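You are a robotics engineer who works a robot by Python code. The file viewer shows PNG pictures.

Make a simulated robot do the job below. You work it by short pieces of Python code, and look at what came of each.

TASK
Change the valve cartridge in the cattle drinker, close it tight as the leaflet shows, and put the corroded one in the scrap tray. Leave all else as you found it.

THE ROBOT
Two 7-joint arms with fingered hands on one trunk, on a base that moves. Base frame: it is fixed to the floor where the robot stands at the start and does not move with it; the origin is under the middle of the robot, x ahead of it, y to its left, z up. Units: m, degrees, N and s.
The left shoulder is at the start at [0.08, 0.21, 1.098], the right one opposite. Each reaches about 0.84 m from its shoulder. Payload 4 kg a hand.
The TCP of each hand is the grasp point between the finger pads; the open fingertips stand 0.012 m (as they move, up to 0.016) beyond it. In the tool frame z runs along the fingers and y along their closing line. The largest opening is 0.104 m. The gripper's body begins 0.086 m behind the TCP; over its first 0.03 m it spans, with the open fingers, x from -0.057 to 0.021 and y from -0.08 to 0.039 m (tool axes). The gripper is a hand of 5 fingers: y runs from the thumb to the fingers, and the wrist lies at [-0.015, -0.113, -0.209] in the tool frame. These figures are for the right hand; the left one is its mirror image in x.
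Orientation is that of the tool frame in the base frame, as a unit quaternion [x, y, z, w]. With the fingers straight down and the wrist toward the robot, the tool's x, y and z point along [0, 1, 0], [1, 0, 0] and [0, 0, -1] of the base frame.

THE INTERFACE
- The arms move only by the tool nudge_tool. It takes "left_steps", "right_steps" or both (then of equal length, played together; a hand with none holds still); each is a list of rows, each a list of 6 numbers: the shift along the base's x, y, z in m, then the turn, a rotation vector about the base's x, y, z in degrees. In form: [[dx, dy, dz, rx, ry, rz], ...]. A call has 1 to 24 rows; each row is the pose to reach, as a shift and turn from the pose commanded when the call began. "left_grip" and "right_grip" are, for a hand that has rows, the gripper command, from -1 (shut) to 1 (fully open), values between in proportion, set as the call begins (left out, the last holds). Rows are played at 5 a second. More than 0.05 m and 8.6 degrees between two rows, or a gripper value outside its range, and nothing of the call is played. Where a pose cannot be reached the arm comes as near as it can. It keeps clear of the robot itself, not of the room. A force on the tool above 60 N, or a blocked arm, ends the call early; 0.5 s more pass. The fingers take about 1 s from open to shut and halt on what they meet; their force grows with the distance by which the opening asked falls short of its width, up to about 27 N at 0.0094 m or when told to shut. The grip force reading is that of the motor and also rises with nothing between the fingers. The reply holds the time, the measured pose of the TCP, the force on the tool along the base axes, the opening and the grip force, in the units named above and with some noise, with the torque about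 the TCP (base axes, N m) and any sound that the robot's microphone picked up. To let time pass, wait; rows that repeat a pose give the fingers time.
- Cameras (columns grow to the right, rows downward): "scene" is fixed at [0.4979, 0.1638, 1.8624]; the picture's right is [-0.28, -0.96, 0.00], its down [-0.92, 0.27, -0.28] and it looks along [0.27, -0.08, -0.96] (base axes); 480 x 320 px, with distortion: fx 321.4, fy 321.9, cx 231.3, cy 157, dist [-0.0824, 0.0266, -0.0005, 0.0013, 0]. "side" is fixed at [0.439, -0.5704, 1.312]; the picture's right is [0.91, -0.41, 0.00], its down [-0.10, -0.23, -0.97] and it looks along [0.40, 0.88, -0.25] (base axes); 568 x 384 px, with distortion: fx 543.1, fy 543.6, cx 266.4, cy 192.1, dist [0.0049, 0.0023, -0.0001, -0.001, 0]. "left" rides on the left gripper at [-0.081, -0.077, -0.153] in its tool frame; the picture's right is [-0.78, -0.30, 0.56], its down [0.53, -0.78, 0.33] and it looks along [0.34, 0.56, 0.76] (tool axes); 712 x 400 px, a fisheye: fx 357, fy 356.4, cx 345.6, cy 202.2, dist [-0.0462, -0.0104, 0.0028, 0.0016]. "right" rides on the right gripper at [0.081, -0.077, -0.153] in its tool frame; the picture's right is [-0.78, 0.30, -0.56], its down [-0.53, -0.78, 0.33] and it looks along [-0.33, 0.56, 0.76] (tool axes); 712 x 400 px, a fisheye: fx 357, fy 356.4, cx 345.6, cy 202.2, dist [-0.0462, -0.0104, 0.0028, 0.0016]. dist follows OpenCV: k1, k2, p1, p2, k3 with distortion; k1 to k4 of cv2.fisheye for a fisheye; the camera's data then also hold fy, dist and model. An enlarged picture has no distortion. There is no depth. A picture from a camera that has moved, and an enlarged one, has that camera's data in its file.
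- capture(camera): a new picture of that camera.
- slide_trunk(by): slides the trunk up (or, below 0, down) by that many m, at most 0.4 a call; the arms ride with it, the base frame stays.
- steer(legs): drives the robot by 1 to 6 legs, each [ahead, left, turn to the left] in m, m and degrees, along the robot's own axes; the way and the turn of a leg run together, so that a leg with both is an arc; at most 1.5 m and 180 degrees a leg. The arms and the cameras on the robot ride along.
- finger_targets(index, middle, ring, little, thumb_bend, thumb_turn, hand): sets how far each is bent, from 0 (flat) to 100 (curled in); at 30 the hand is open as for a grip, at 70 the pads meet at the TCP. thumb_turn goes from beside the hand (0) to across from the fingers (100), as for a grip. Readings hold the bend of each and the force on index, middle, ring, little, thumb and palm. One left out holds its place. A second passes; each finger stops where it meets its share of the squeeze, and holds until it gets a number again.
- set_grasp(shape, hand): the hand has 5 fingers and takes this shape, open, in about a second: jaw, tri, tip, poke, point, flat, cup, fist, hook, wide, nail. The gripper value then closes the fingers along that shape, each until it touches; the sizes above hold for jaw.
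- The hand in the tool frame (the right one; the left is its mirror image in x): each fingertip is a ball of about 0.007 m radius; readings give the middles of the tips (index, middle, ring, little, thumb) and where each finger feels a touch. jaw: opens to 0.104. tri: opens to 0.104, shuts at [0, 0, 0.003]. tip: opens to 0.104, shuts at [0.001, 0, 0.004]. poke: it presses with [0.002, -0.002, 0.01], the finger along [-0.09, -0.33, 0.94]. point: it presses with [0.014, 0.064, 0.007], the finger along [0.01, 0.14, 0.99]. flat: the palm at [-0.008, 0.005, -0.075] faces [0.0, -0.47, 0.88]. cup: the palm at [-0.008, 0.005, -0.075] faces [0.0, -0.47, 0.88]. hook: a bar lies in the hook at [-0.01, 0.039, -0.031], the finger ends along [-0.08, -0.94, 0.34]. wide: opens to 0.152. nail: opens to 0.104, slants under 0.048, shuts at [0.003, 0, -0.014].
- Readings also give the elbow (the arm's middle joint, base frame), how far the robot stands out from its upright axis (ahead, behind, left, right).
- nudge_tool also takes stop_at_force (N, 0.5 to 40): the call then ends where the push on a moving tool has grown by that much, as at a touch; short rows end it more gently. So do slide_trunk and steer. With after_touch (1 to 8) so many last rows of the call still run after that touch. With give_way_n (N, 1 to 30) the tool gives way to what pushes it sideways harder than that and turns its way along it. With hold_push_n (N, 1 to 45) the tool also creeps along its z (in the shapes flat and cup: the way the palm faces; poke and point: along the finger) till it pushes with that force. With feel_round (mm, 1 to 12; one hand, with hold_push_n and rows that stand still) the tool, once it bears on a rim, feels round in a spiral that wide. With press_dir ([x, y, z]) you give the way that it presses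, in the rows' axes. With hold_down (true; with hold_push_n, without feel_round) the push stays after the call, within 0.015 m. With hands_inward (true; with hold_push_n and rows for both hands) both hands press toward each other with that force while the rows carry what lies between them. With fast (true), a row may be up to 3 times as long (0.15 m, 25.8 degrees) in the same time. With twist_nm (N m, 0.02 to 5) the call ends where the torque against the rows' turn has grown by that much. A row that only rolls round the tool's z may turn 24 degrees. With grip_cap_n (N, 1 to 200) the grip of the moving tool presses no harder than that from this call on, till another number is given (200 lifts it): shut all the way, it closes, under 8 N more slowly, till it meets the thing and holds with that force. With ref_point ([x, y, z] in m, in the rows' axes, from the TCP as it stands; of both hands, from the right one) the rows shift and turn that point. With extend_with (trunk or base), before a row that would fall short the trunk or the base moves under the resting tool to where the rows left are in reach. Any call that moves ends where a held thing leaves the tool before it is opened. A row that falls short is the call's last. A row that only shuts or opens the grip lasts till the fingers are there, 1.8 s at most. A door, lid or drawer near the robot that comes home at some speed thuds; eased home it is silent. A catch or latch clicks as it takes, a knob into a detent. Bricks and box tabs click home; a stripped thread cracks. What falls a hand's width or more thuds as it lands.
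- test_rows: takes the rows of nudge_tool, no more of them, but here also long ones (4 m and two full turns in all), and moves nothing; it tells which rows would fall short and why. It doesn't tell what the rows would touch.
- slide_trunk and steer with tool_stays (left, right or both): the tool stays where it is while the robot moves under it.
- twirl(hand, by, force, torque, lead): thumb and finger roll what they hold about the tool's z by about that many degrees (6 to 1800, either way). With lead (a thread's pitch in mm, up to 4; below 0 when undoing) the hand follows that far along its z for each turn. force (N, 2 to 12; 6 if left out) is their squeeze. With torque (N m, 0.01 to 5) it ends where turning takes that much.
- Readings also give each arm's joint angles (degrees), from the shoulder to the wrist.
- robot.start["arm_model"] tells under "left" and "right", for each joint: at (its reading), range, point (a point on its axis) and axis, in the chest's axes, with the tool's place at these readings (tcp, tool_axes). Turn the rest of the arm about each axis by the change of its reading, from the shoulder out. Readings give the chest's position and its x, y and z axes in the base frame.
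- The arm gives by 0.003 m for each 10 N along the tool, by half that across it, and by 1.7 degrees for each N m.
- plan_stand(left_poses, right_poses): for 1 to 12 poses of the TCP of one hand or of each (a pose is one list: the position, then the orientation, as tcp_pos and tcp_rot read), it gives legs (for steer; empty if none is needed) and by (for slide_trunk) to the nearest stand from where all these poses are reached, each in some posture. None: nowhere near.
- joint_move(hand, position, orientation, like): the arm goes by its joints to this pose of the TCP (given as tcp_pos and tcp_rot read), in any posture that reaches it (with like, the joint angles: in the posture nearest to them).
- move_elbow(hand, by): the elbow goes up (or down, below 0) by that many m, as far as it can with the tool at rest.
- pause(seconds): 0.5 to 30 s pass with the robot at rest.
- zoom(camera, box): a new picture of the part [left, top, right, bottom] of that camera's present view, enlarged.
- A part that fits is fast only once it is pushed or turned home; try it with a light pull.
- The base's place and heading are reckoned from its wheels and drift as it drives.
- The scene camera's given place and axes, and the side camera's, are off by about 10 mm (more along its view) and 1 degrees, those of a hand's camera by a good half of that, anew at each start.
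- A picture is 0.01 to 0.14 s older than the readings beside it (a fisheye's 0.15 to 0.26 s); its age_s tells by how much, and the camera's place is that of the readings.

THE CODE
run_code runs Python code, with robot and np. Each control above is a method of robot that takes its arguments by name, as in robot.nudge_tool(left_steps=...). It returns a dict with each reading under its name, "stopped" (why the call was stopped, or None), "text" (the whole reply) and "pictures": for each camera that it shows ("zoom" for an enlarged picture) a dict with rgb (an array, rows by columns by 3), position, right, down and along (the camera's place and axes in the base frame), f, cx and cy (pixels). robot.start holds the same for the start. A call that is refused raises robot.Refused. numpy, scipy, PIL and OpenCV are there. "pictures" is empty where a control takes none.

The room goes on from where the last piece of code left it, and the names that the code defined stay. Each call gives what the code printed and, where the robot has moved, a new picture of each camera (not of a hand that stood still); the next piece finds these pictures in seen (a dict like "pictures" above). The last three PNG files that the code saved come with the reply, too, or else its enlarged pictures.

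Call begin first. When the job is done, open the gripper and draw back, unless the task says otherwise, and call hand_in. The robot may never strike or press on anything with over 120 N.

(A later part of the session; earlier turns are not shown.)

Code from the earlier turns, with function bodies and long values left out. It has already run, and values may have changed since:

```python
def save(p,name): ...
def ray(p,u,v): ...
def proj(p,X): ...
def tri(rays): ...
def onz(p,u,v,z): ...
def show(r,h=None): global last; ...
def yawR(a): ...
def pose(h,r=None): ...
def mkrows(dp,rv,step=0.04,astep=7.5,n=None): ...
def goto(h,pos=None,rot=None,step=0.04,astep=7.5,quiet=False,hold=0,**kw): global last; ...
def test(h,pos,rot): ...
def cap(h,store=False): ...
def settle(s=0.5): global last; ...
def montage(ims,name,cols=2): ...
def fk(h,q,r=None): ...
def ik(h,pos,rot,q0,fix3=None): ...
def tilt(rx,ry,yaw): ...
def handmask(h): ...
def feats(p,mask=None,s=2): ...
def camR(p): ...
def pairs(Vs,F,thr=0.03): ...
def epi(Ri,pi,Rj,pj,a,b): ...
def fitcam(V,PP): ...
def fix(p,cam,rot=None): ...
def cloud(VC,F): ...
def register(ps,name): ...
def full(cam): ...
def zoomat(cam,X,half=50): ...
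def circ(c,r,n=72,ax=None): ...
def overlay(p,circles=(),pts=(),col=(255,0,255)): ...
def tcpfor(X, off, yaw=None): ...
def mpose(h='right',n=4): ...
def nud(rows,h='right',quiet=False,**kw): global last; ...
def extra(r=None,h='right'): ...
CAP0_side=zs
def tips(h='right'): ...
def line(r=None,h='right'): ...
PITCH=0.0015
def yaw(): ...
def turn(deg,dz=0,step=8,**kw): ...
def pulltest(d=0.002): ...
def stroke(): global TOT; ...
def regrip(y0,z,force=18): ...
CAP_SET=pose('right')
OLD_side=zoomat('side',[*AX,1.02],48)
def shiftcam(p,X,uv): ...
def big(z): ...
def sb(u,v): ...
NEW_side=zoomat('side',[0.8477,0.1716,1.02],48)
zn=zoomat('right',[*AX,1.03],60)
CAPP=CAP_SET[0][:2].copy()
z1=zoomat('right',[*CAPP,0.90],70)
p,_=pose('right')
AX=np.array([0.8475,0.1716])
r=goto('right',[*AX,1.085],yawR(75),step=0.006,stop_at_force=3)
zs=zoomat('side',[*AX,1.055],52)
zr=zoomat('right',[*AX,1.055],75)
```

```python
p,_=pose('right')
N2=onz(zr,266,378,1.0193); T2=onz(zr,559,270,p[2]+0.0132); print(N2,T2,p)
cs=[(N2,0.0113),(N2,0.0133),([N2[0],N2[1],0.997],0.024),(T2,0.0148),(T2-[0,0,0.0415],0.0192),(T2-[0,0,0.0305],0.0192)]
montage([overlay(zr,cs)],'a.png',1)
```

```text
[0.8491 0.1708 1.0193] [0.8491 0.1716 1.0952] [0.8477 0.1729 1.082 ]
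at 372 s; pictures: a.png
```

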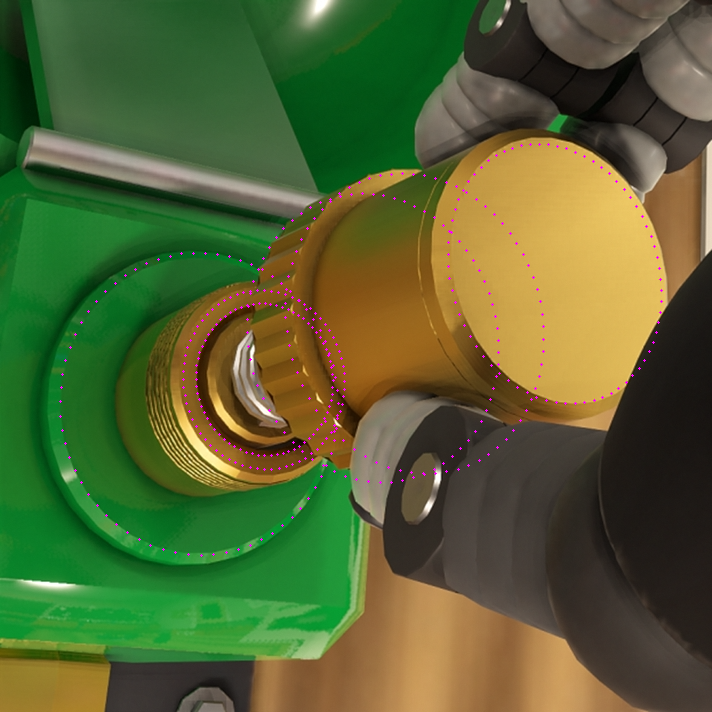

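```python
r=nud([[0.0005,-0.0008,-0.003*i] for i in range(1,12)],stop_at_force=3); settle(); print(last['right_mean force'])
z1=zoomat('side',[0.8477,0.1716,1.02],48)
if not r['stopped']:
    r=nud([[0,0,-0.0008*i] for i in range(1,20)],stop_at_force=3); extra(); settle(); print(last['right_mean force'])
zs=zoomat('side',[0.8477,0.1716,1.02],48); zr=zoomat('right',[*AX,1.03],85)
montage([big(z1),big(zs),zr],'a.png')
```

```text
stopped: None t 374.6
right pos [0.8477 0.1721 1.052 ] rot [ 0.131  0.991 -0.003 -0.001] F [-0.9, -0.5, -2.0] T [-0.02, 0.03, 0.0] w 0.0221 g 17.6 ff [10.2, 10.7, 0.0, 0.1, 18.2, 0.1] q [23.8, 74.5, -80.6, 78.7, 87.8, -62.0, -25.3]
[-0.39, 0.38, -1.78]
stopped: stopped in row 12 (right hand): the force on the tool changed by as much as was asked; the commanded pose now lies on the row's line, as far along as the tool got t 378.1
right pos [0.848  0.1719 1.0437] rot [ 0.131  0.991 -0.002  0.   ] F [2.0, 1.4, -1.1] T [0.04, -0.07, 0.01] w 0.022 g 17.9 ff [10.5, 11.6, 0.1, 0.0, 17.8, 0.1] q [23.8, 73.4, -80.9, 78.4, 87.1, -61.3, -25.8]
   right_gripper_width: 0.022
   right_grasp_force: 17.9
   right_bend: [62.0, 62.0, 100.0, 100.0, 59.0, 100.0]
   right_finger forces: [10.5, 11.6, 0.1, 0.0, 17.8, 0.1]
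   right_fingertips: [[0.0079, 0.0179, 0.004], [-0.0089, 0.0164, 0.0043], [-0.0247, -0.004, -0.0648], [-0.0369, -0.0048, -0.0707], [0.0016, -0.022, 0.003]]
   right_touch: [[0.0057, 0.0141, 0.0042], [-0.0056, 0.014, 0.0052], -, -, [0.0002, -0.017, 0.0038]]
   right joints allow a turn about the tool's z of: [190.0, -90.0]
   stops so far: 1
   stopped in row 12 (right hand): the force on the tool changed by as much as was asked; the commanded pose now lies on the row's line, as far along as the tool got
[1.12, 1.92, -0.62]
at 379 s; pictures: scene, right, side, a.png
```

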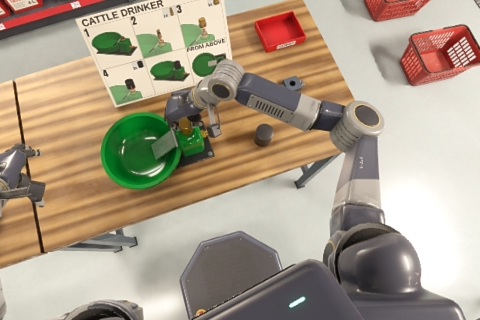

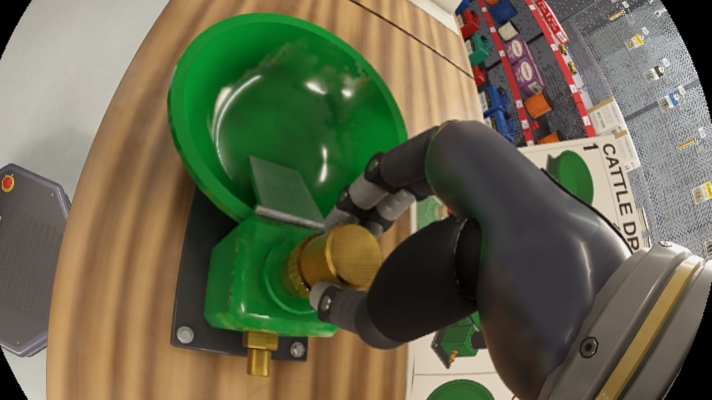

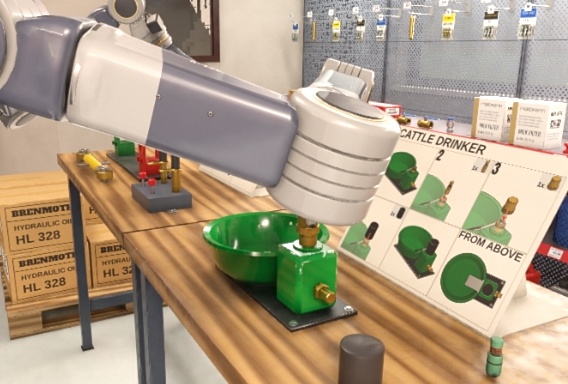

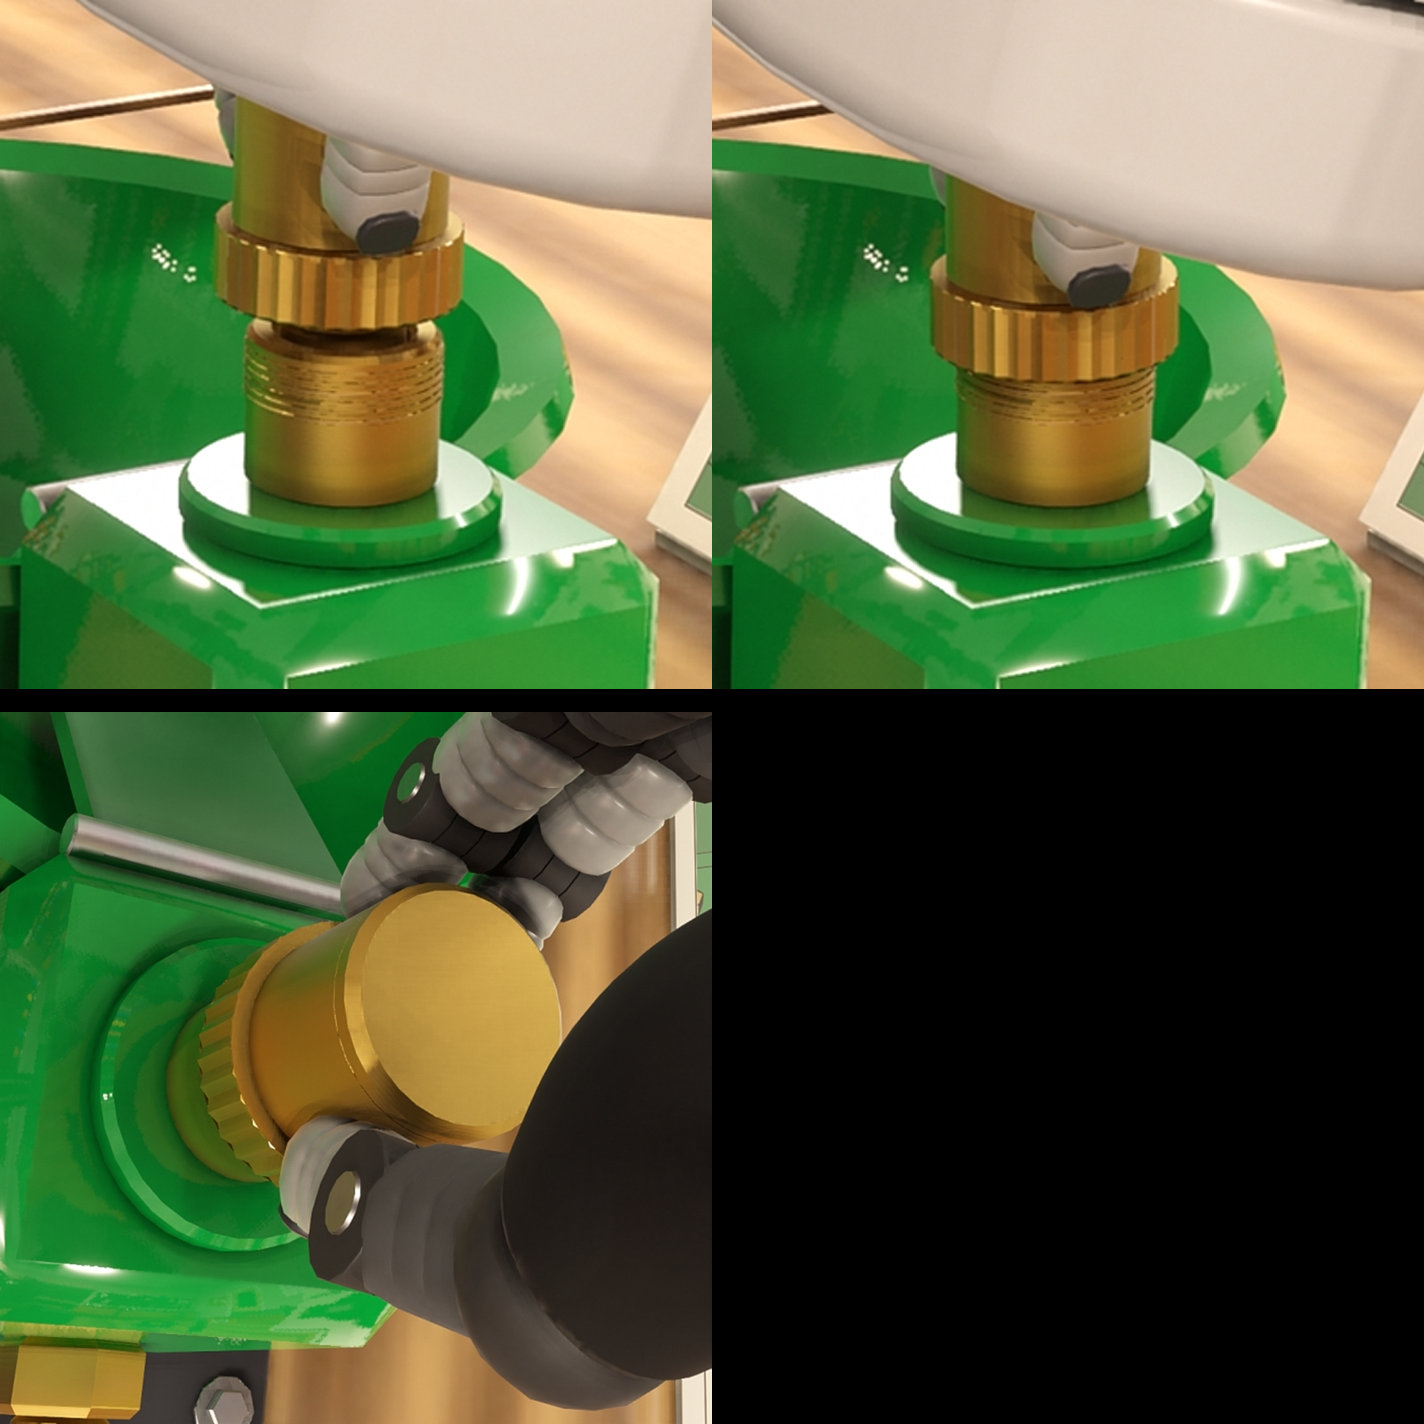

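```python
nud([[0.0005,0.0007,0]]*3); print(last['right_mean force'])
r=nud([[0,0,-0.0006*i] for i in range(1,16)],stop_at_force=5); extra(); settle(); print(last['right_mean force'])
zs=zoomat('side',[0.8477,0.1716,1.02],48); zr=zoomat('right',[*AX,1.03],85)
montage([big(zs),zr],'a.png')
```

```text
stopped: None t 379.5
right pos [0.8481 0.1723 1.0436] rot [ 0.131  0.991 -0.003 -0.001] F [0.7, 0.0, -0.8] T [0.02, 0.0, -0.01] w 0.022 g 18.8 ff [10.2, 10.9, 0.0, 0.0, 18.3, 0.1] q [23.6, 73.5, -80.9, 78.2, 87.0, -61.4, -25.7]
[0.47, 0.41, -1.0]
stopped: stopped in row 8 (right hand): the force on the tool changed by as much as was asked; the commanded pose now lies on the row's line, as far along as the tool got t 381.6
right pos [0.8493 0.1719 1.0386] rot [ 0.132  0.991 -0.002  0.   ] F [3.9, 0.8, -2.1] T [0.06, -0.05, 0.0] w 0.0221 g 17.7 ff [10.2, 11.8, 0.0, 0.0, 17.7, 0.0] q [23.8, 73.0, -81.1, 78.3, 86.7, -61.0, -25.9]
   right_gripper_width: 0.0221
   right_grasp_force: 17.7
   right_bend: [62.0, 62.0, 100.0, 100.0, 59.0, 100.0]
   right_finger forces: [10.2, 11.8, 0.0, 0.0, 17.7, 0.0]
   right_fingertips: [[0.0079, 0.0171, 0.0041], [-0.0089, 0.0164, 0.0043], [-0.0247, -0.004, -0.0648], [-0.0369, -0.0048, -0.0707], [0.0003, -0.0224, 0.0034]]
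   right_touch: [[0.0056, 0.0138, 0.0042], [-0.0055, 0.0133, 0.0036], -, -, [0.0, -0.0172, 0.0035]]
   right joints allow a turn about the tool's z of: [190.0, -90.0]
   stops so far: 1
   stopped in row 8 (right hand): the force on the tool changed by as much as was asked; the commanded pose now lies on the row's line, as far along as the tool got
[3.22, 0.49, -2.06]
at 382 s; pictures: scene, right, side, a.png
```

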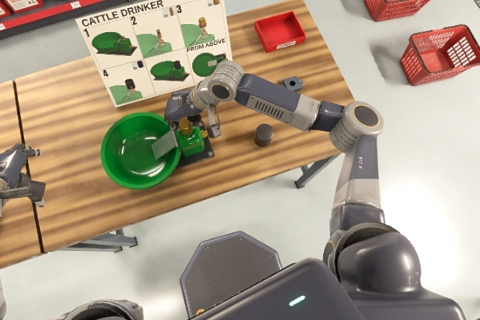

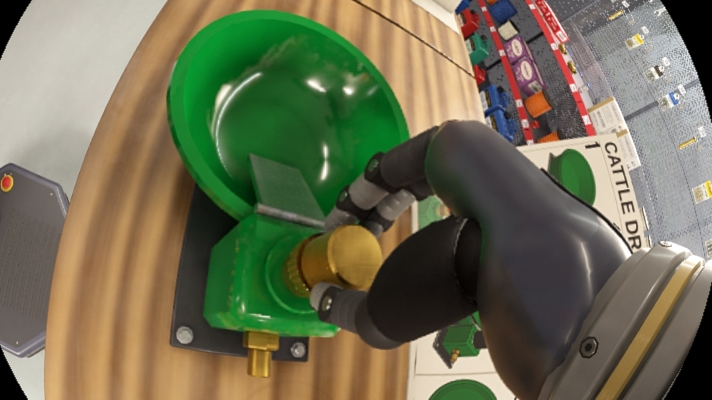

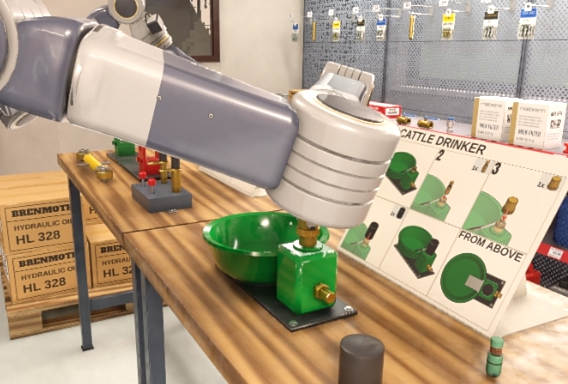

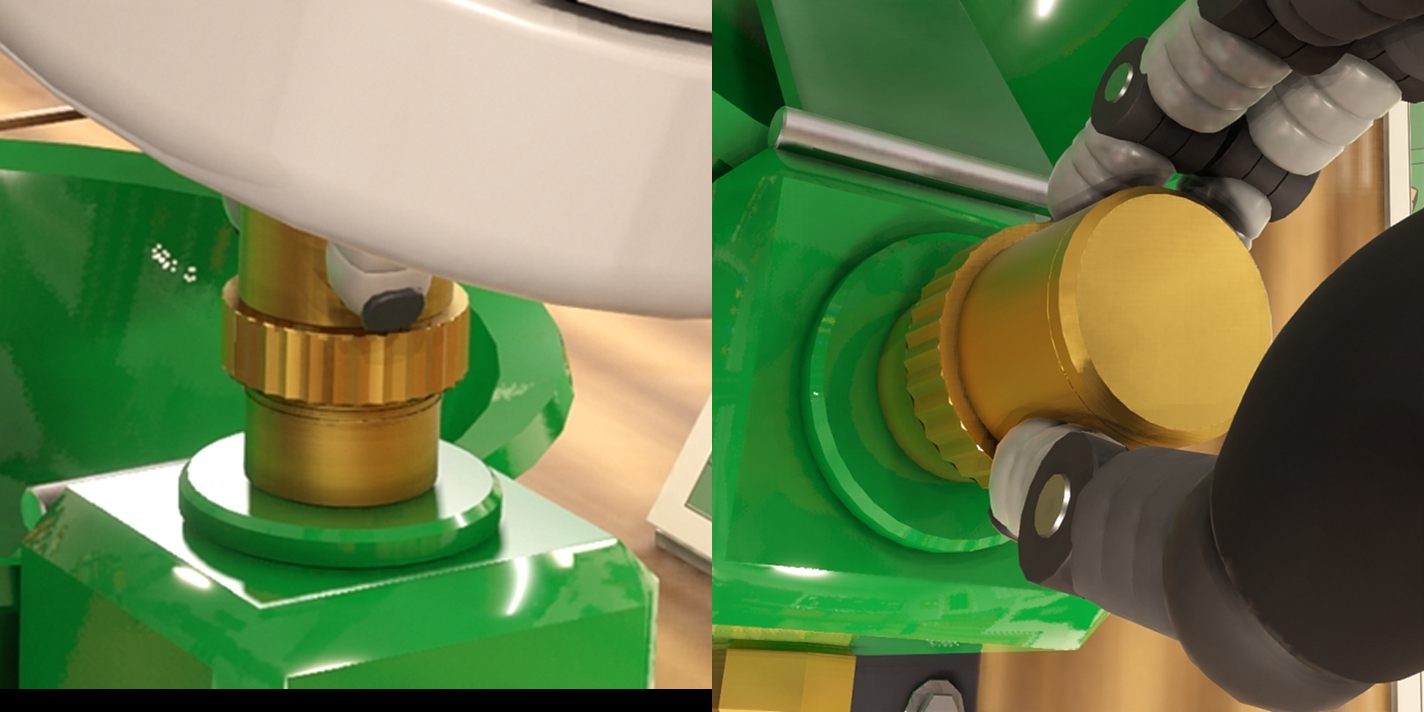

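```python
nud([[0.0006,0,-0.001]]*3,quiet=True); print(last['right_mean force']); line()
TIN=0
for k in range(5):
    r=turn(-20,-20/360*PITCH,step=5,twist_nm=0.15); line()
    if r['stopped']: break
    TIN+=20
extra(); settle(); print(last['right_mean force'])
zs=zoomat('side',[0.8477,0.1716,1.02],48); zr=zoomat('right',[*AX,1.03],85)
montage([big(zs),zr],'a.png')
```

```text
[1.97, 0.92, -1.43]
[0.8495 0.1718 1.0385] yaw 74.8 F [1.7, 2.0, -1.0] T [0.03, -0.04, 0.0] ff [10.6, 11.6, 0.1, 0.0, 17.6] w 0.0217  
[0.8496 0.1718 1.0384] yaw 55.2 F [1.6, 0.7, -0.1] T [0.02, -0.06, 0.05] ff [10.6, 11.1, 0.0, 0.0, 17.7] w 0.0217  
[0.8486 0.173  1.0392] yaw 34.8 F [0.1, -0.9, -1.5] T [0.0, 0.02, 0.05] ff [9.6, 9.9, 0.0, 0.0, 17.2] w 0.0216  
[0.8492 0.1732 1.0392] yaw 14.7 F [3.0, -2.1, -0.8] T [-0.01, -0.04, 0.02] ff [10.7, 10.9, 0.1, 0.0, 16.9] w 0.0217  
[0.8492 0.173  1.0392] yaw -4.9 F [1.5, -3.7, -0.8] T [0.0, -0.04, 0.04] ff [10.0, 11.3, 0.0, 0.1, 17.2] w 0.022  
[0.8501 0.1708 1.0386] yaw -25.2 F [1.0, -4.2, -1.6] T [0.01, -0.01, 0.01] ff [10.6, 11.6, 0.0, 0.0, 16.7] w 0.022  
   right_gripper_width: 0.022
   right_grasp_force: 18.1
   right_bend: [62.0, 62.0, 100.0, 100.0, 59.0, 100.0]
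   right_finger forces: [10.6, 11.6, 0.0, 0.0, 16.7, 0.0]
   right_fingertips: [[0.0081, 0.0169, 0.0041], [-0.0089, 0.0164, 0.0043], [-0.0247, -0.004, -0.0648], [-0.0369, -0.0048, -0.0707], [0.0003, -0.0224, 0.0034]]
   right_touch: [[0.0065, 0.014, 0.004], [-0.0059, 0.0132, 0.0042], -, -, [-0.0007, -0.0173, 0.0029]]
   right joints allow a turn about the tool's z of: [90.0, -190.0]
   stops so far: 1
[0.93, -3.3, -1.37]
at 389 s; pictures: scene, right, side, a.png
```

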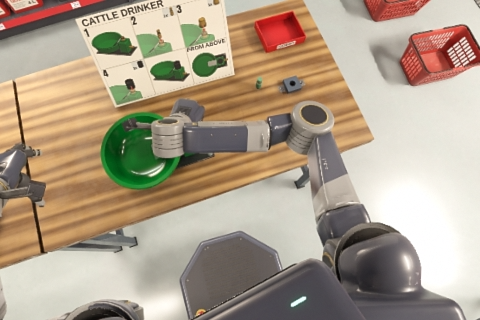

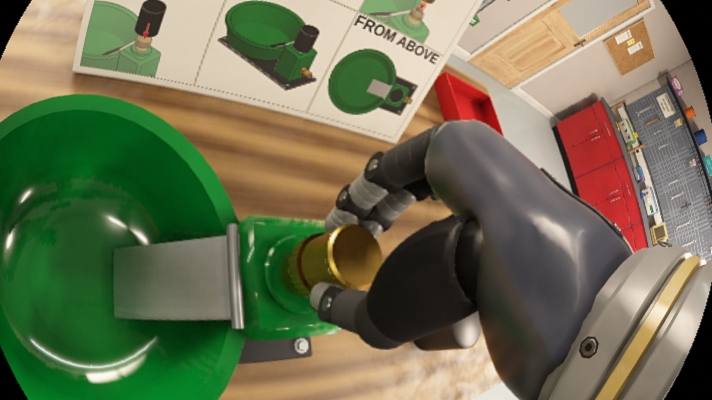

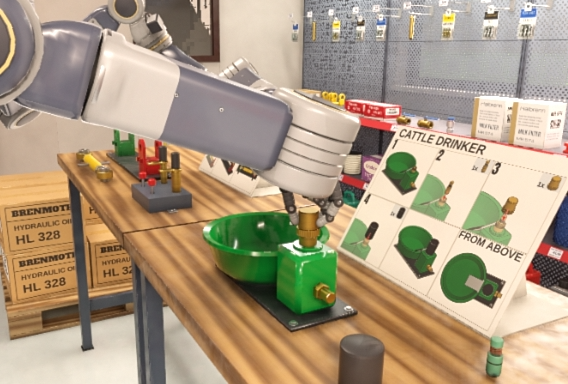

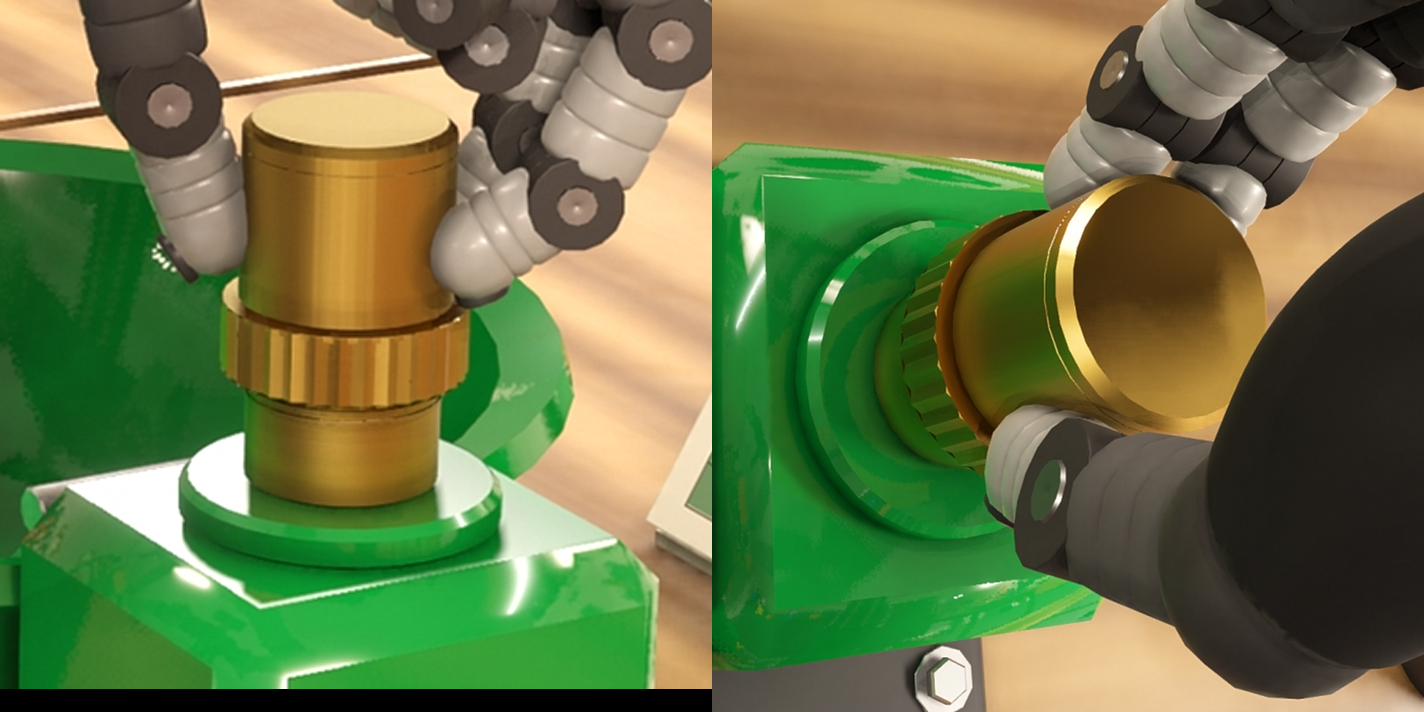

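```python
AX=np.array([0.848,0.1715])
def capheight(z):
    return z
def stroke_in(tw=0.15):
    global TIN
    regrip(120,1.039-TIN/360*PITCH)
    y0=yaw()
    for k in range(2):
        r=turn(-70,-70/360*PITCH,twist_nm=tw); line()
        if r['stopped']: break
    TIN+=y0-yaw()
    return r
ims=[]
for k in range(4):
    r=stroke_in(); ims.append(zoomat('side',[0.8477,0.1716,1.02],48))
    if r['stopped']: break
print(TIN); montage(ims,'a.png')
```

```text
[0.847  0.1708 1.0386] yaw 120.5 F [-1.2, 0.9, 0.0] T [0.02, 0.03, 0.0] ff [7.4, 6.8, 0.0, 0.0, 11.8] w 0.0221  
[0.8468 0.1713 1.0384] yaw 50.5 F [1.0, 2.8, 0.6] T [0.05, -0.05, 0.03] ff [9.3, 7.8, 0.1, 0.1, 14.1] w 0.0226  
[0.8479 0.1718 1.0396] yaw -19.8 F [1.1, 1.5, 0.0] T [0.01, -0.05, 0.04] ff [10.9, 8.2, 0.1, 0.0, 16.9] w 0.0221  
[0.8468 0.1714 1.039 ] yaw 119.8 F [-2.2, 0.5, -0.2] T [0.09, 0.01, 0.03] ff [7.0, 6.7, 0.1, 0.1, 12.1] w 0.0236  
[0.8477 0.1733 1.0372] yaw 50.3 F [-1.6, 3.4, 0.0] T [0.05, 0.0, 0.01] ff [10.1, 8.4, 0.0, 0.1, 15.5] w 0.0217  
[0.8496 0.1714 1.0376] yaw -20.1 F [1.4, 2.8, 0.2] T [0.02, 0.01, 0.02] ff [9.1, 8.2, 0.0, 0.1, 15.9] w 0.0209  
[0.8467 0.1714 1.0376] yaw 119.9 F [-2.1, 0.9, -0.4] T [0.02, 0.0, 0.01] ff [10.9, 7.8, 0.1, 0.0, 15.5] w 0.021  
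[0.8487 0.1721 1.0364] yaw 49.8 F [2.0, 2.1, 1.2] T [0.06, -0.03, 0.02] ff [11.9, 9.6, 0.0, 0.1, 17.9] w 0.0205  
[0.8492 0.1707 1.0376] yaw -20.1 F [3.1, 2.1, 0.5] T [-0.02, -0.03, 0.04] ff [12.3, 8.5, 0.0, 0.0, 16.9] w 0.02  
[0.8479 0.1717 1.0368] yaw 120.0 F [0.0, 0.6, 0.5] T [0.0, 0.01, 0.06] ff [8.3, 9.1, 0.1, 0.0, 16.4] w 0.023  
[0.8499 0.1714 1.0349] yaw 49.8 F [3.2, 0.1, 0.5] T [0.02, -0.01, 0.04] ff [8.6, 10.2, 0.0, 0.0, 16.5] w 0.0218  
[0.8496 0.1703 1.0362] yaw -20.5 F [1.8, -3.8, 0.4] T [-0.05, 0.0, 0.04] ff [9.1, 11.6, 0.0, 0.0, 16.2] w 0.0216  
660.7434058923911
at 443 s; pictures: scene, right, side, a.png
```

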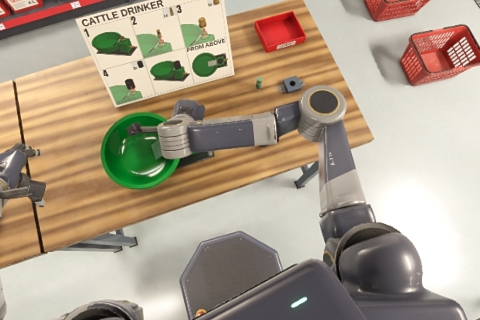

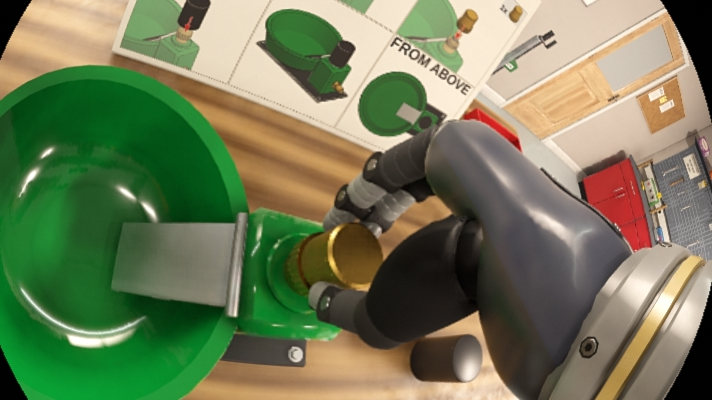

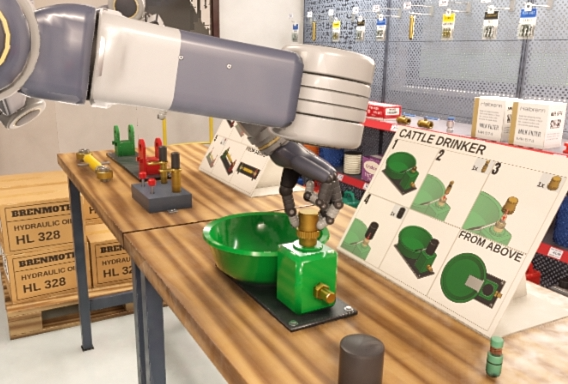

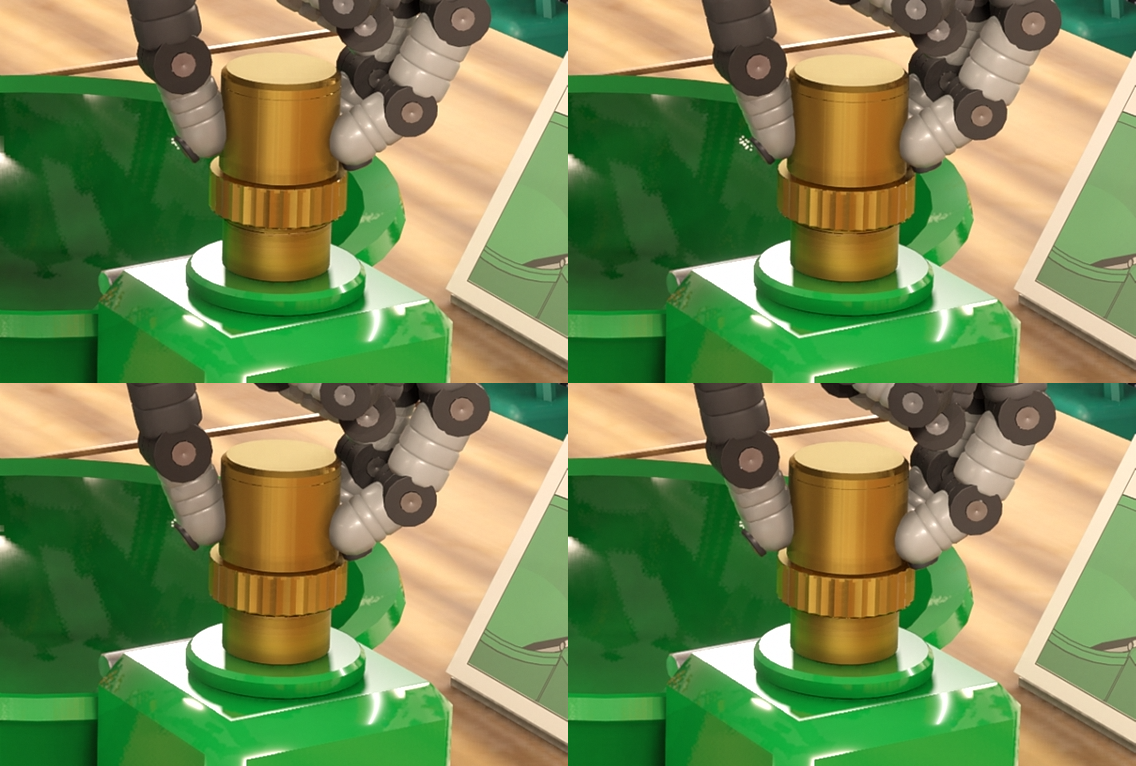

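```python
ims=[]
for k in range(5):
    r=stroke_in(); ims.append(zoomat('side',[0.8477,0.1716,1.02],48))
    if r['stopped']: break
print(TIN); montage(ims+[CAP0_side],'a.png')
```

```text
[0.8488 0.1708 1.0351] yaw 119.8 F [-0.7, 1.9, -0.2] T [-0.03, -0.01, -0.04] ff [9.5, 8.6, 0.1, 0.0, 15.8] w 0.0242  
[0.8483 0.1713 1.0352] yaw 50.1 F [1.0, 3.0, -0.8] T [0.04, 0.0, 0.05] ff [9.7, 9.1, 0.1, 0.1, 15.2] w 0.0224  
[0.8489 0.1708 1.0348] yaw -20.4 F [0.6, 2.3, 1.0] T [0.02, -0.02, 0.01] ff [8.1, 6.4, 0.0, 0.0, 12.6] w 0.0233  
[0.8507 0.1713 1.0356] yaw 120.0 F [-0.6, 1.4, -0.1] T [0.0, 0.01, -0.02] ff [8.8, 8.3, 0.1, 0.0, 15.1] w 0.0243  
[0.8487 0.1694 1.0348] yaw 50.1 F [-1.4, -0.5, -0.6] T [0.01, -0.03, 0.04] ff [9.5, 7.9, 0.0, 0.0, 17.2] w 0.0236  
[0.8479 0.1708 1.0352] yaw -20.0 F [-3.0, 2.2, -0.6] T [0.0, 0.02, 0.07] ff [8.6, 7.7, 0.0, 0.0, 17.5] w 0.0226  
[0.8488 0.1723 1.0339] yaw 119.7 F [0.0, -1.6, -0.4] T [0.05, 0.0, 0.01] ff [7.2, 6.5, 0.0, 0.1, 14.5] w 0.0243  
[0.8485 0.1722 1.0338] yaw 49.8 F [-0.3, -0.7, 0.8] T [0.02, -0.02, 0.07] ff [8.6, 8.0, 0.0, 0.1, 16.6] w 0.0226  
[0.8483 0.1722 1.0338] yaw -20.5 F [0.7, -3.7, 0.7] T [0.0, -0.02, 0.08] ff [9.5, 9.5, 0.0, 0.1, 16.4] w 0.0222  
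[0.8481 0.1716 1.0355] yaw 119.9 F [-0.9, 1.5, 0.1] T [0.07, 0.02, -0.07] ff [10.1, 8.0, 0.0, 0.0, 16.2] w 0.0226  
[0.8481 0.1722 1.0337] yaw 50.1 F [0.9, 2.8, 0.4] T [0.03, 0.04, 0.05] ff [12.5, 8.9, 0.1, 0.0, 16.6] w 0.0229  
[0.8484 0.172  1.0335] yaw -20.0 F [2.7, 4.4, -0.2] T [0.03, -0.02, -0.01] ff [12.2, 8.4, 0.1, 0.0, 17.1] w 0.0229  
[0.8469 0.1707 1.0321] yaw 120.4 F [-1.7, 1.1, 0.0] T [0.05, -0.01, 0.05] ff [7.9, 8.8, 0.1, 0.0, 15.3] w 0.0238  
[0.8481 0.1718 1.0323] yaw 50.1 F [0.3, 2.6, 0.1] T [0.05, 0.0, 0.04] ff [9.3, 10.3, 0.1, 0.0, 15.6] w 0.0237  
[0.849  0.1714 1.0332] yaw -20.4 F [2.5, 1.9, -1.3] T [0.03, -0.03, 0.04] ff [7.8, 6.5, 0.0, 0.0, 11.0] w 0.0237  
1361.6508296025536
at 511 s; pictures: scene, side, a.png
```

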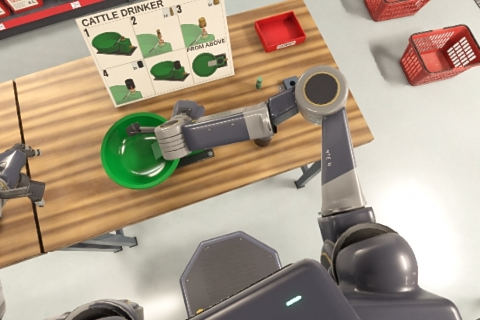

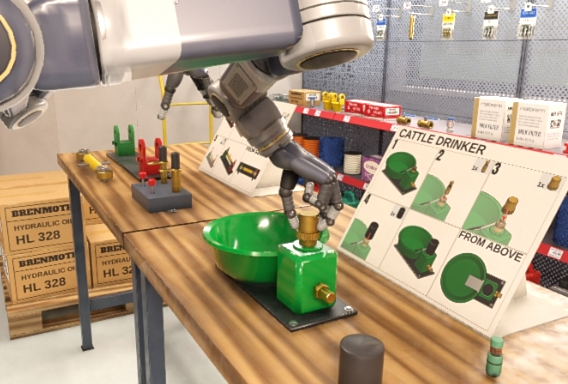

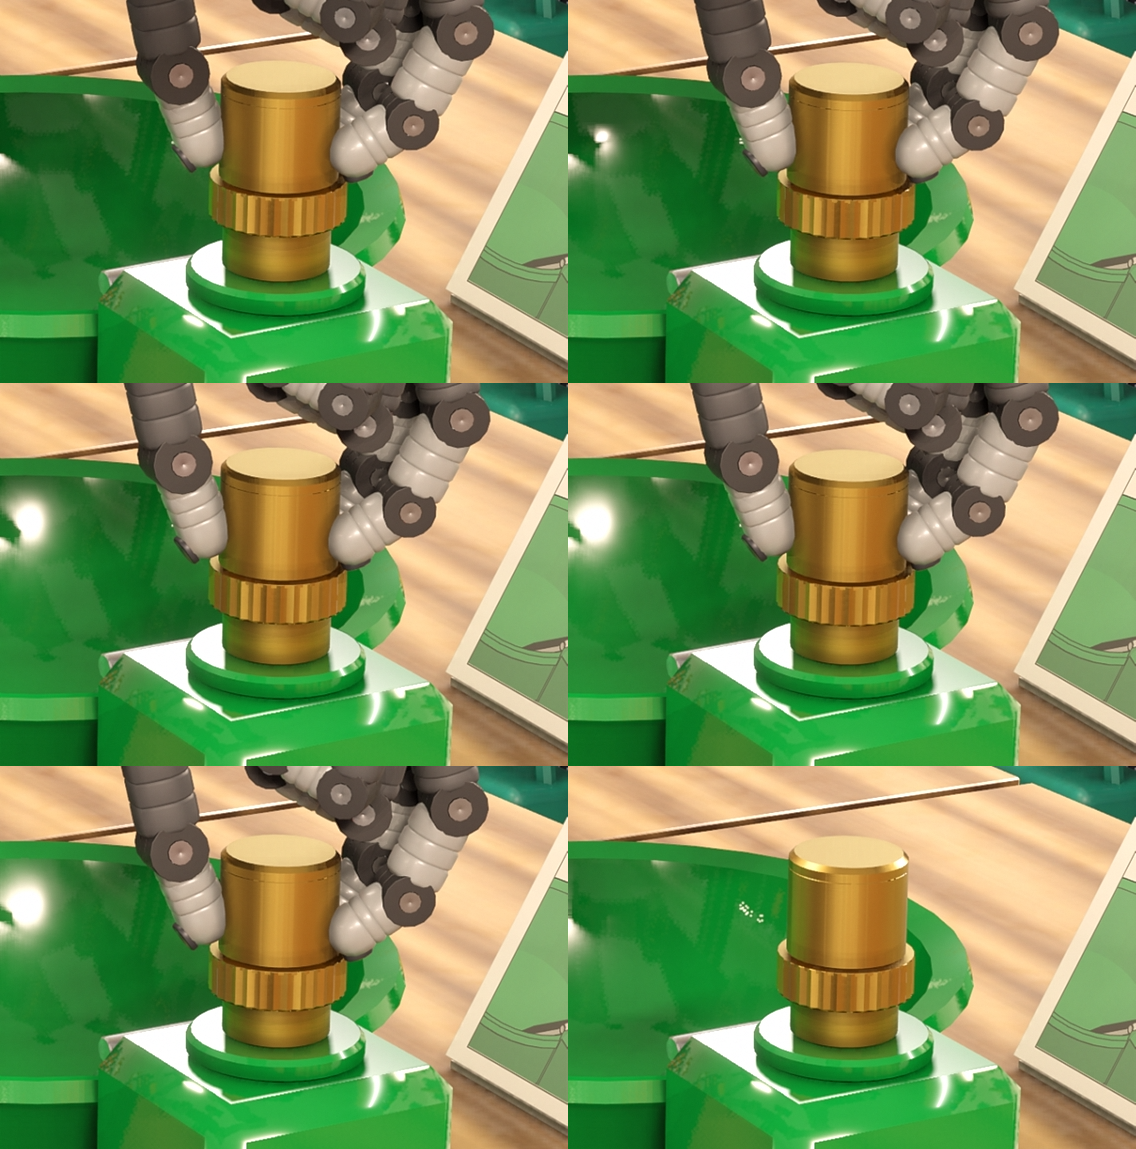

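```python
regrip(100,1.0335,force=25); nud([[0,0,0]]*6,quiet=True); line()
def tq(n=3):
    T=[settle()['right_ft_torque'][2] for i in range(n)]
    return float(np.mean(T))
LOG=[]; y0=yaw()
for k in range(20):
    r=nud([[0,0,0,0,0,-3],[0,0,-0.00002,0,0,-6]],quiet=True,twist_nm=0.2); t=tq(2)
    LOG.append((TIN+y0-yaw(),t)); print(round(LOG[-1][0]),round(t,3),last['right_mean force'],last['right_finger forces'],r.get('heard',''),r['stopped'] or '')
    if t>0.2 or r['stopped']: break
TIN+=y0-yaw()
zs=zoomat('side',[0.8477,0.1716,1.02],48); zr=zoomat('right',[*AX,1.03],85)
montage([big(zs),big(CAP0_side),zr],'a.png')
```

```text
[0.8478 0.1716 1.0334] yaw 99.9 F [-0.8, 0.0, -0.5] T [0.01, 0.02, 0.01] ff [9.9, 7.0, 0.0, 0.0, 16.7] w 0.0228  
[0.8478 0.1716 1.0334] yaw 100.0 F [-1.7, 1.2, 0.6] T [-0.01, 0.01, 0.07] ff [10.1, 7.1, 0.0, 0.1, 16.6] w 0.0228  
1368 0.035 [0.45, 0.17, -0.98] [11.0, 8.3, 0.0, 0.0, 18.0, 0.1]  
1374 -0.01 [1.52, 1.38, -0.09] [11.7, 10.1, 0.1, 0.1, 16.9, 0.0]  
1380 -0.02 [2.25, 1.99, 0.05] [12.4, 13.1, 0.0, 0.0, 23.7, 0.0]  
1385 0.04 [2.29, 2.39, -0.57] [15.9, 12.5, 0.0, 0.0, 23.0, 0.0]  
1392 0.045 [2.88, 1.78, -0.14] [15.6, 12.6, 0.0, 0.0, 23.2, 0.0]  
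1397 0.03 [3.0, 2.08, -2.03] [18.2, 15.3, 0.0, 0.1, 22.3, 0.0]  
1403 0.03 [2.73, 2.38, 0.03] [14.2, 14.6, 0.0, 0.0, 23.0, 0.0]  
1409 0.035 [0.72, 0.72, -0.36] [14.4, 13.5, 0.0, 0.0, 23.6, 0.0]  
1415 0.055 [1.53, 1.71, -0.2] [18.0, 15.6, 0.0, 0.0, 23.6, 0.0]  
1422 0.02 [1.77, 1.67, -0.05] [15.4, 15.3, 0.0, 0.0, 23.3, 0.0]  
1427 0.075 [0.94, 1.85, -0.1] [15.9, 14.7, 0.1, 0.1, 23.7, 0.1]  
1434 0.13 [0.91, 2.38, 0.19] [13.9, 11.6, 0.0, 0.0, 22.4, 0.1]  
1439 0.14 [1.88, 1.91, 0.0] [16.4, 13.5, 0.0, 0.0, 23.9, 0.1]  
1445 0.16 [3.36, 2.47, 0.06] [16.8, 14.1, 0.0, 0.0, 23.7, 0.0]  
1451 0.185 [3.32, 1.57, -0.07] [17.0, 13.1, 0.1, 0.1, 23.1, 0.0]  
1457 0.195 [3.11, 1.78, -0.27] [17.1, 13.2, 0.0, 0.0, 23.2, 0.1]  
1463 0.25 [3.71, 2.16, -0.03] [17.4, 13.8, 0.0, 0.0, 23.4, 0.0]
at 552 s; pictures: scene, right, side, a.png
```

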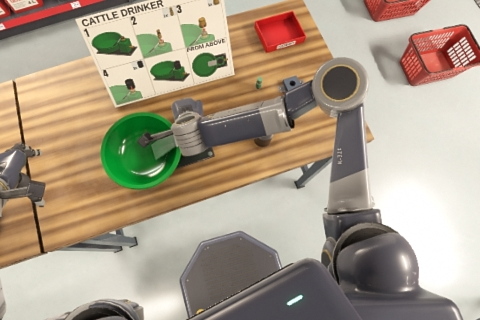

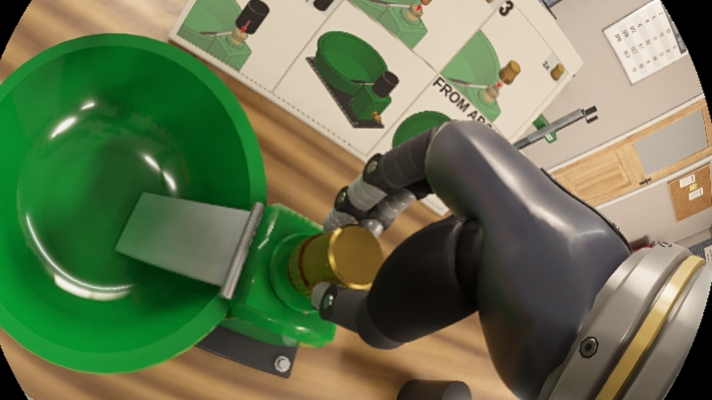

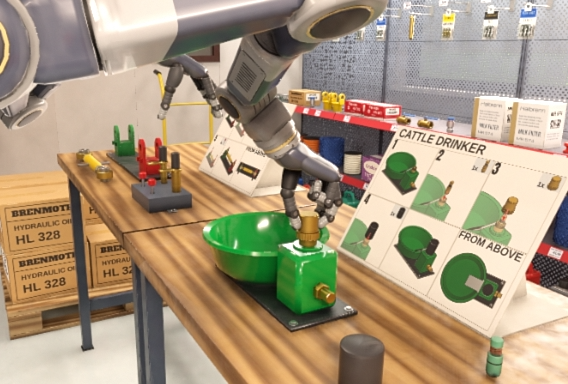

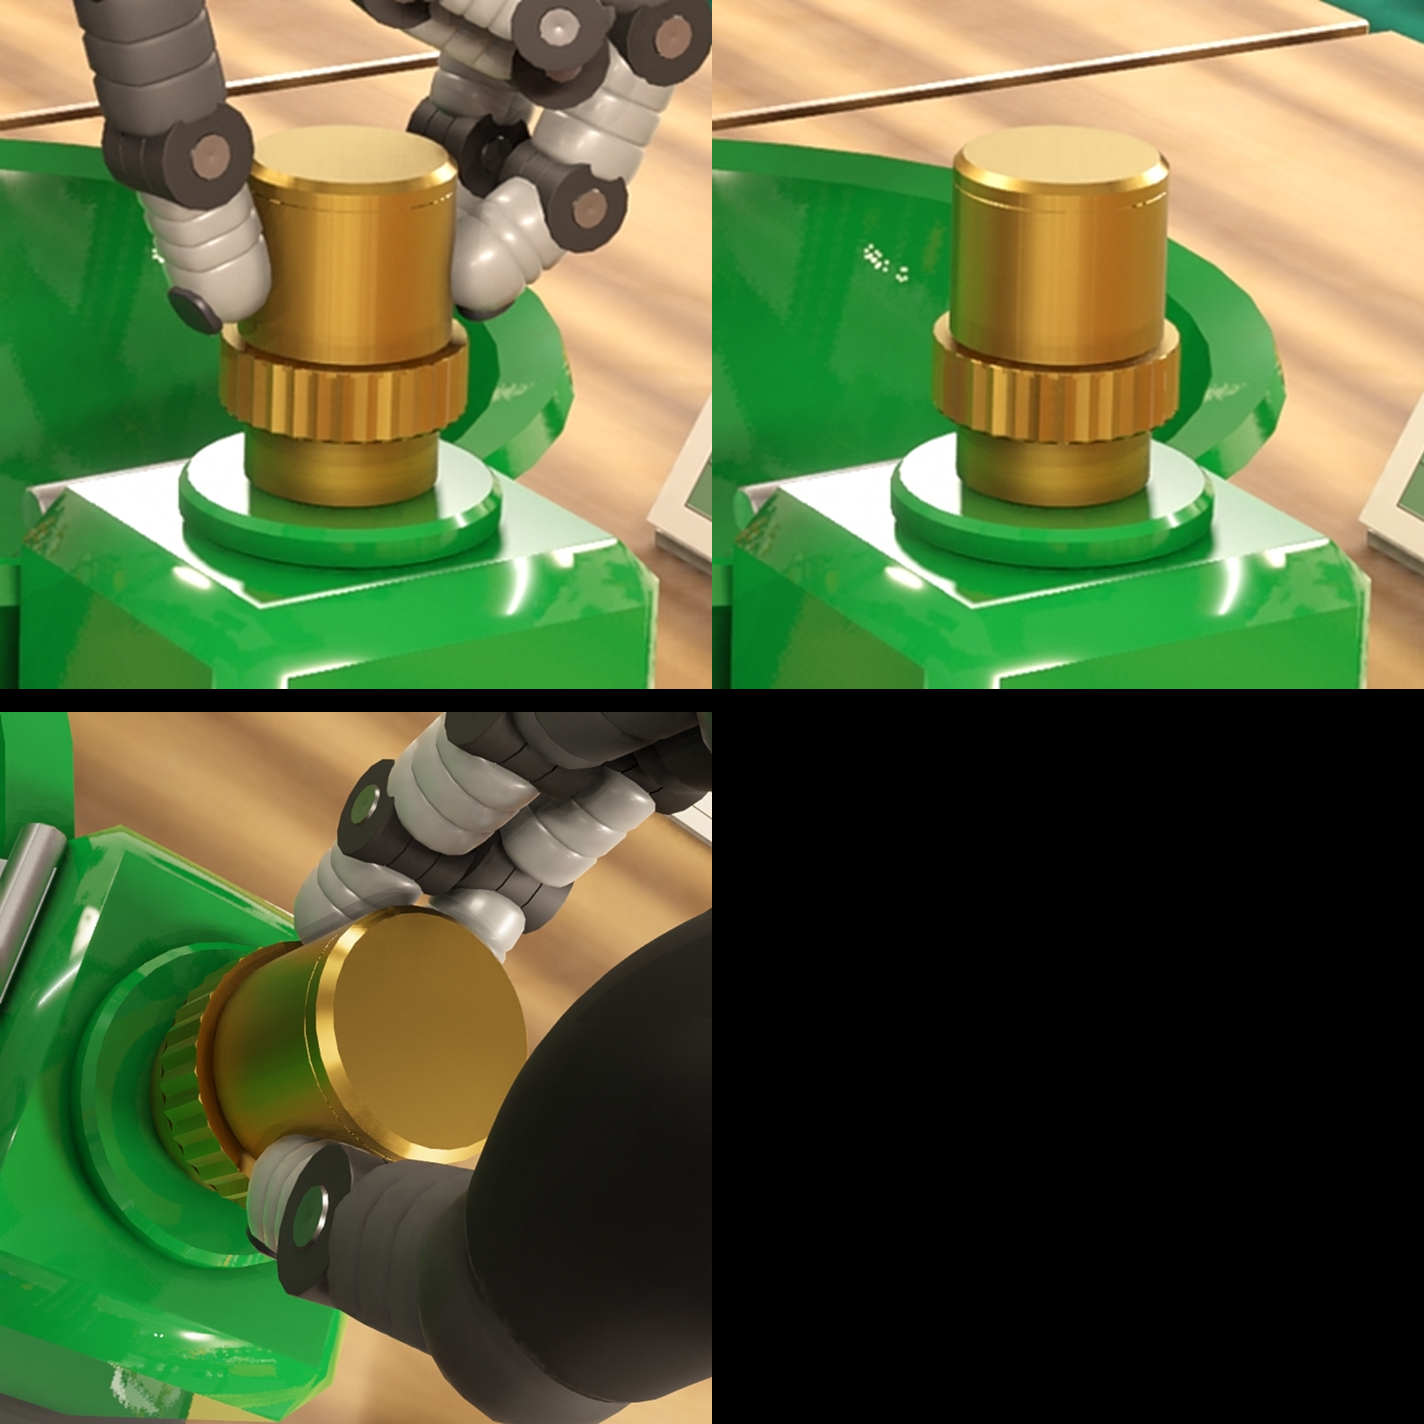

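```python
def knurl():
    z=robot.zoom(camera='side',box=[292,230,324,252])['pictures']['zoom']; return np.asarray(z['rgb'])
ims=[knurl()]; y0=yaw()
for k in range(5):
    r=nud([[0,0,0,0,0,-2],[0,0,0,0,0,-4]],quiet=True,twist_nm=0.15); t=tq(4); ims.append(knurl())
    print(round(TIN+y0-yaw()),round(t,3),last['right_mean force'],last['right_finger forces'],r.get('heard',''),r['stopped'] or '')
    if t>0.34 or r['stopped']: break
TIN+=y0-yaw()
montage([i[100:260] for i in ims],'a.png',1)
```

```text
1467 0.235 [3.51, 1.65, -0.2] [17.6, 13.5, 0.1, 0.0, 23.4, 0.1]  
1471 0.277 [3.36, 1.93, 0.33] [20.3, 13.1, 0.0, 0.0, 24.2, 0.1]  
1475 0.275 [3.63, 1.72, 0.14] [18.1, 13.0, 0.1, 0.1, 23.2, 0.1]  
1479 0.34 [4.02, 2.16, 0.01] [18.8, 13.8, 0.0, 0.0, 24.1, 0.0]  
1483 0.328 [2.9, 0.37, 0.26] [16.2, 10.6, 0.1, 0.0, 23.8, 0.0]
at 566 s; pictures: scene, right, side, a.png
```

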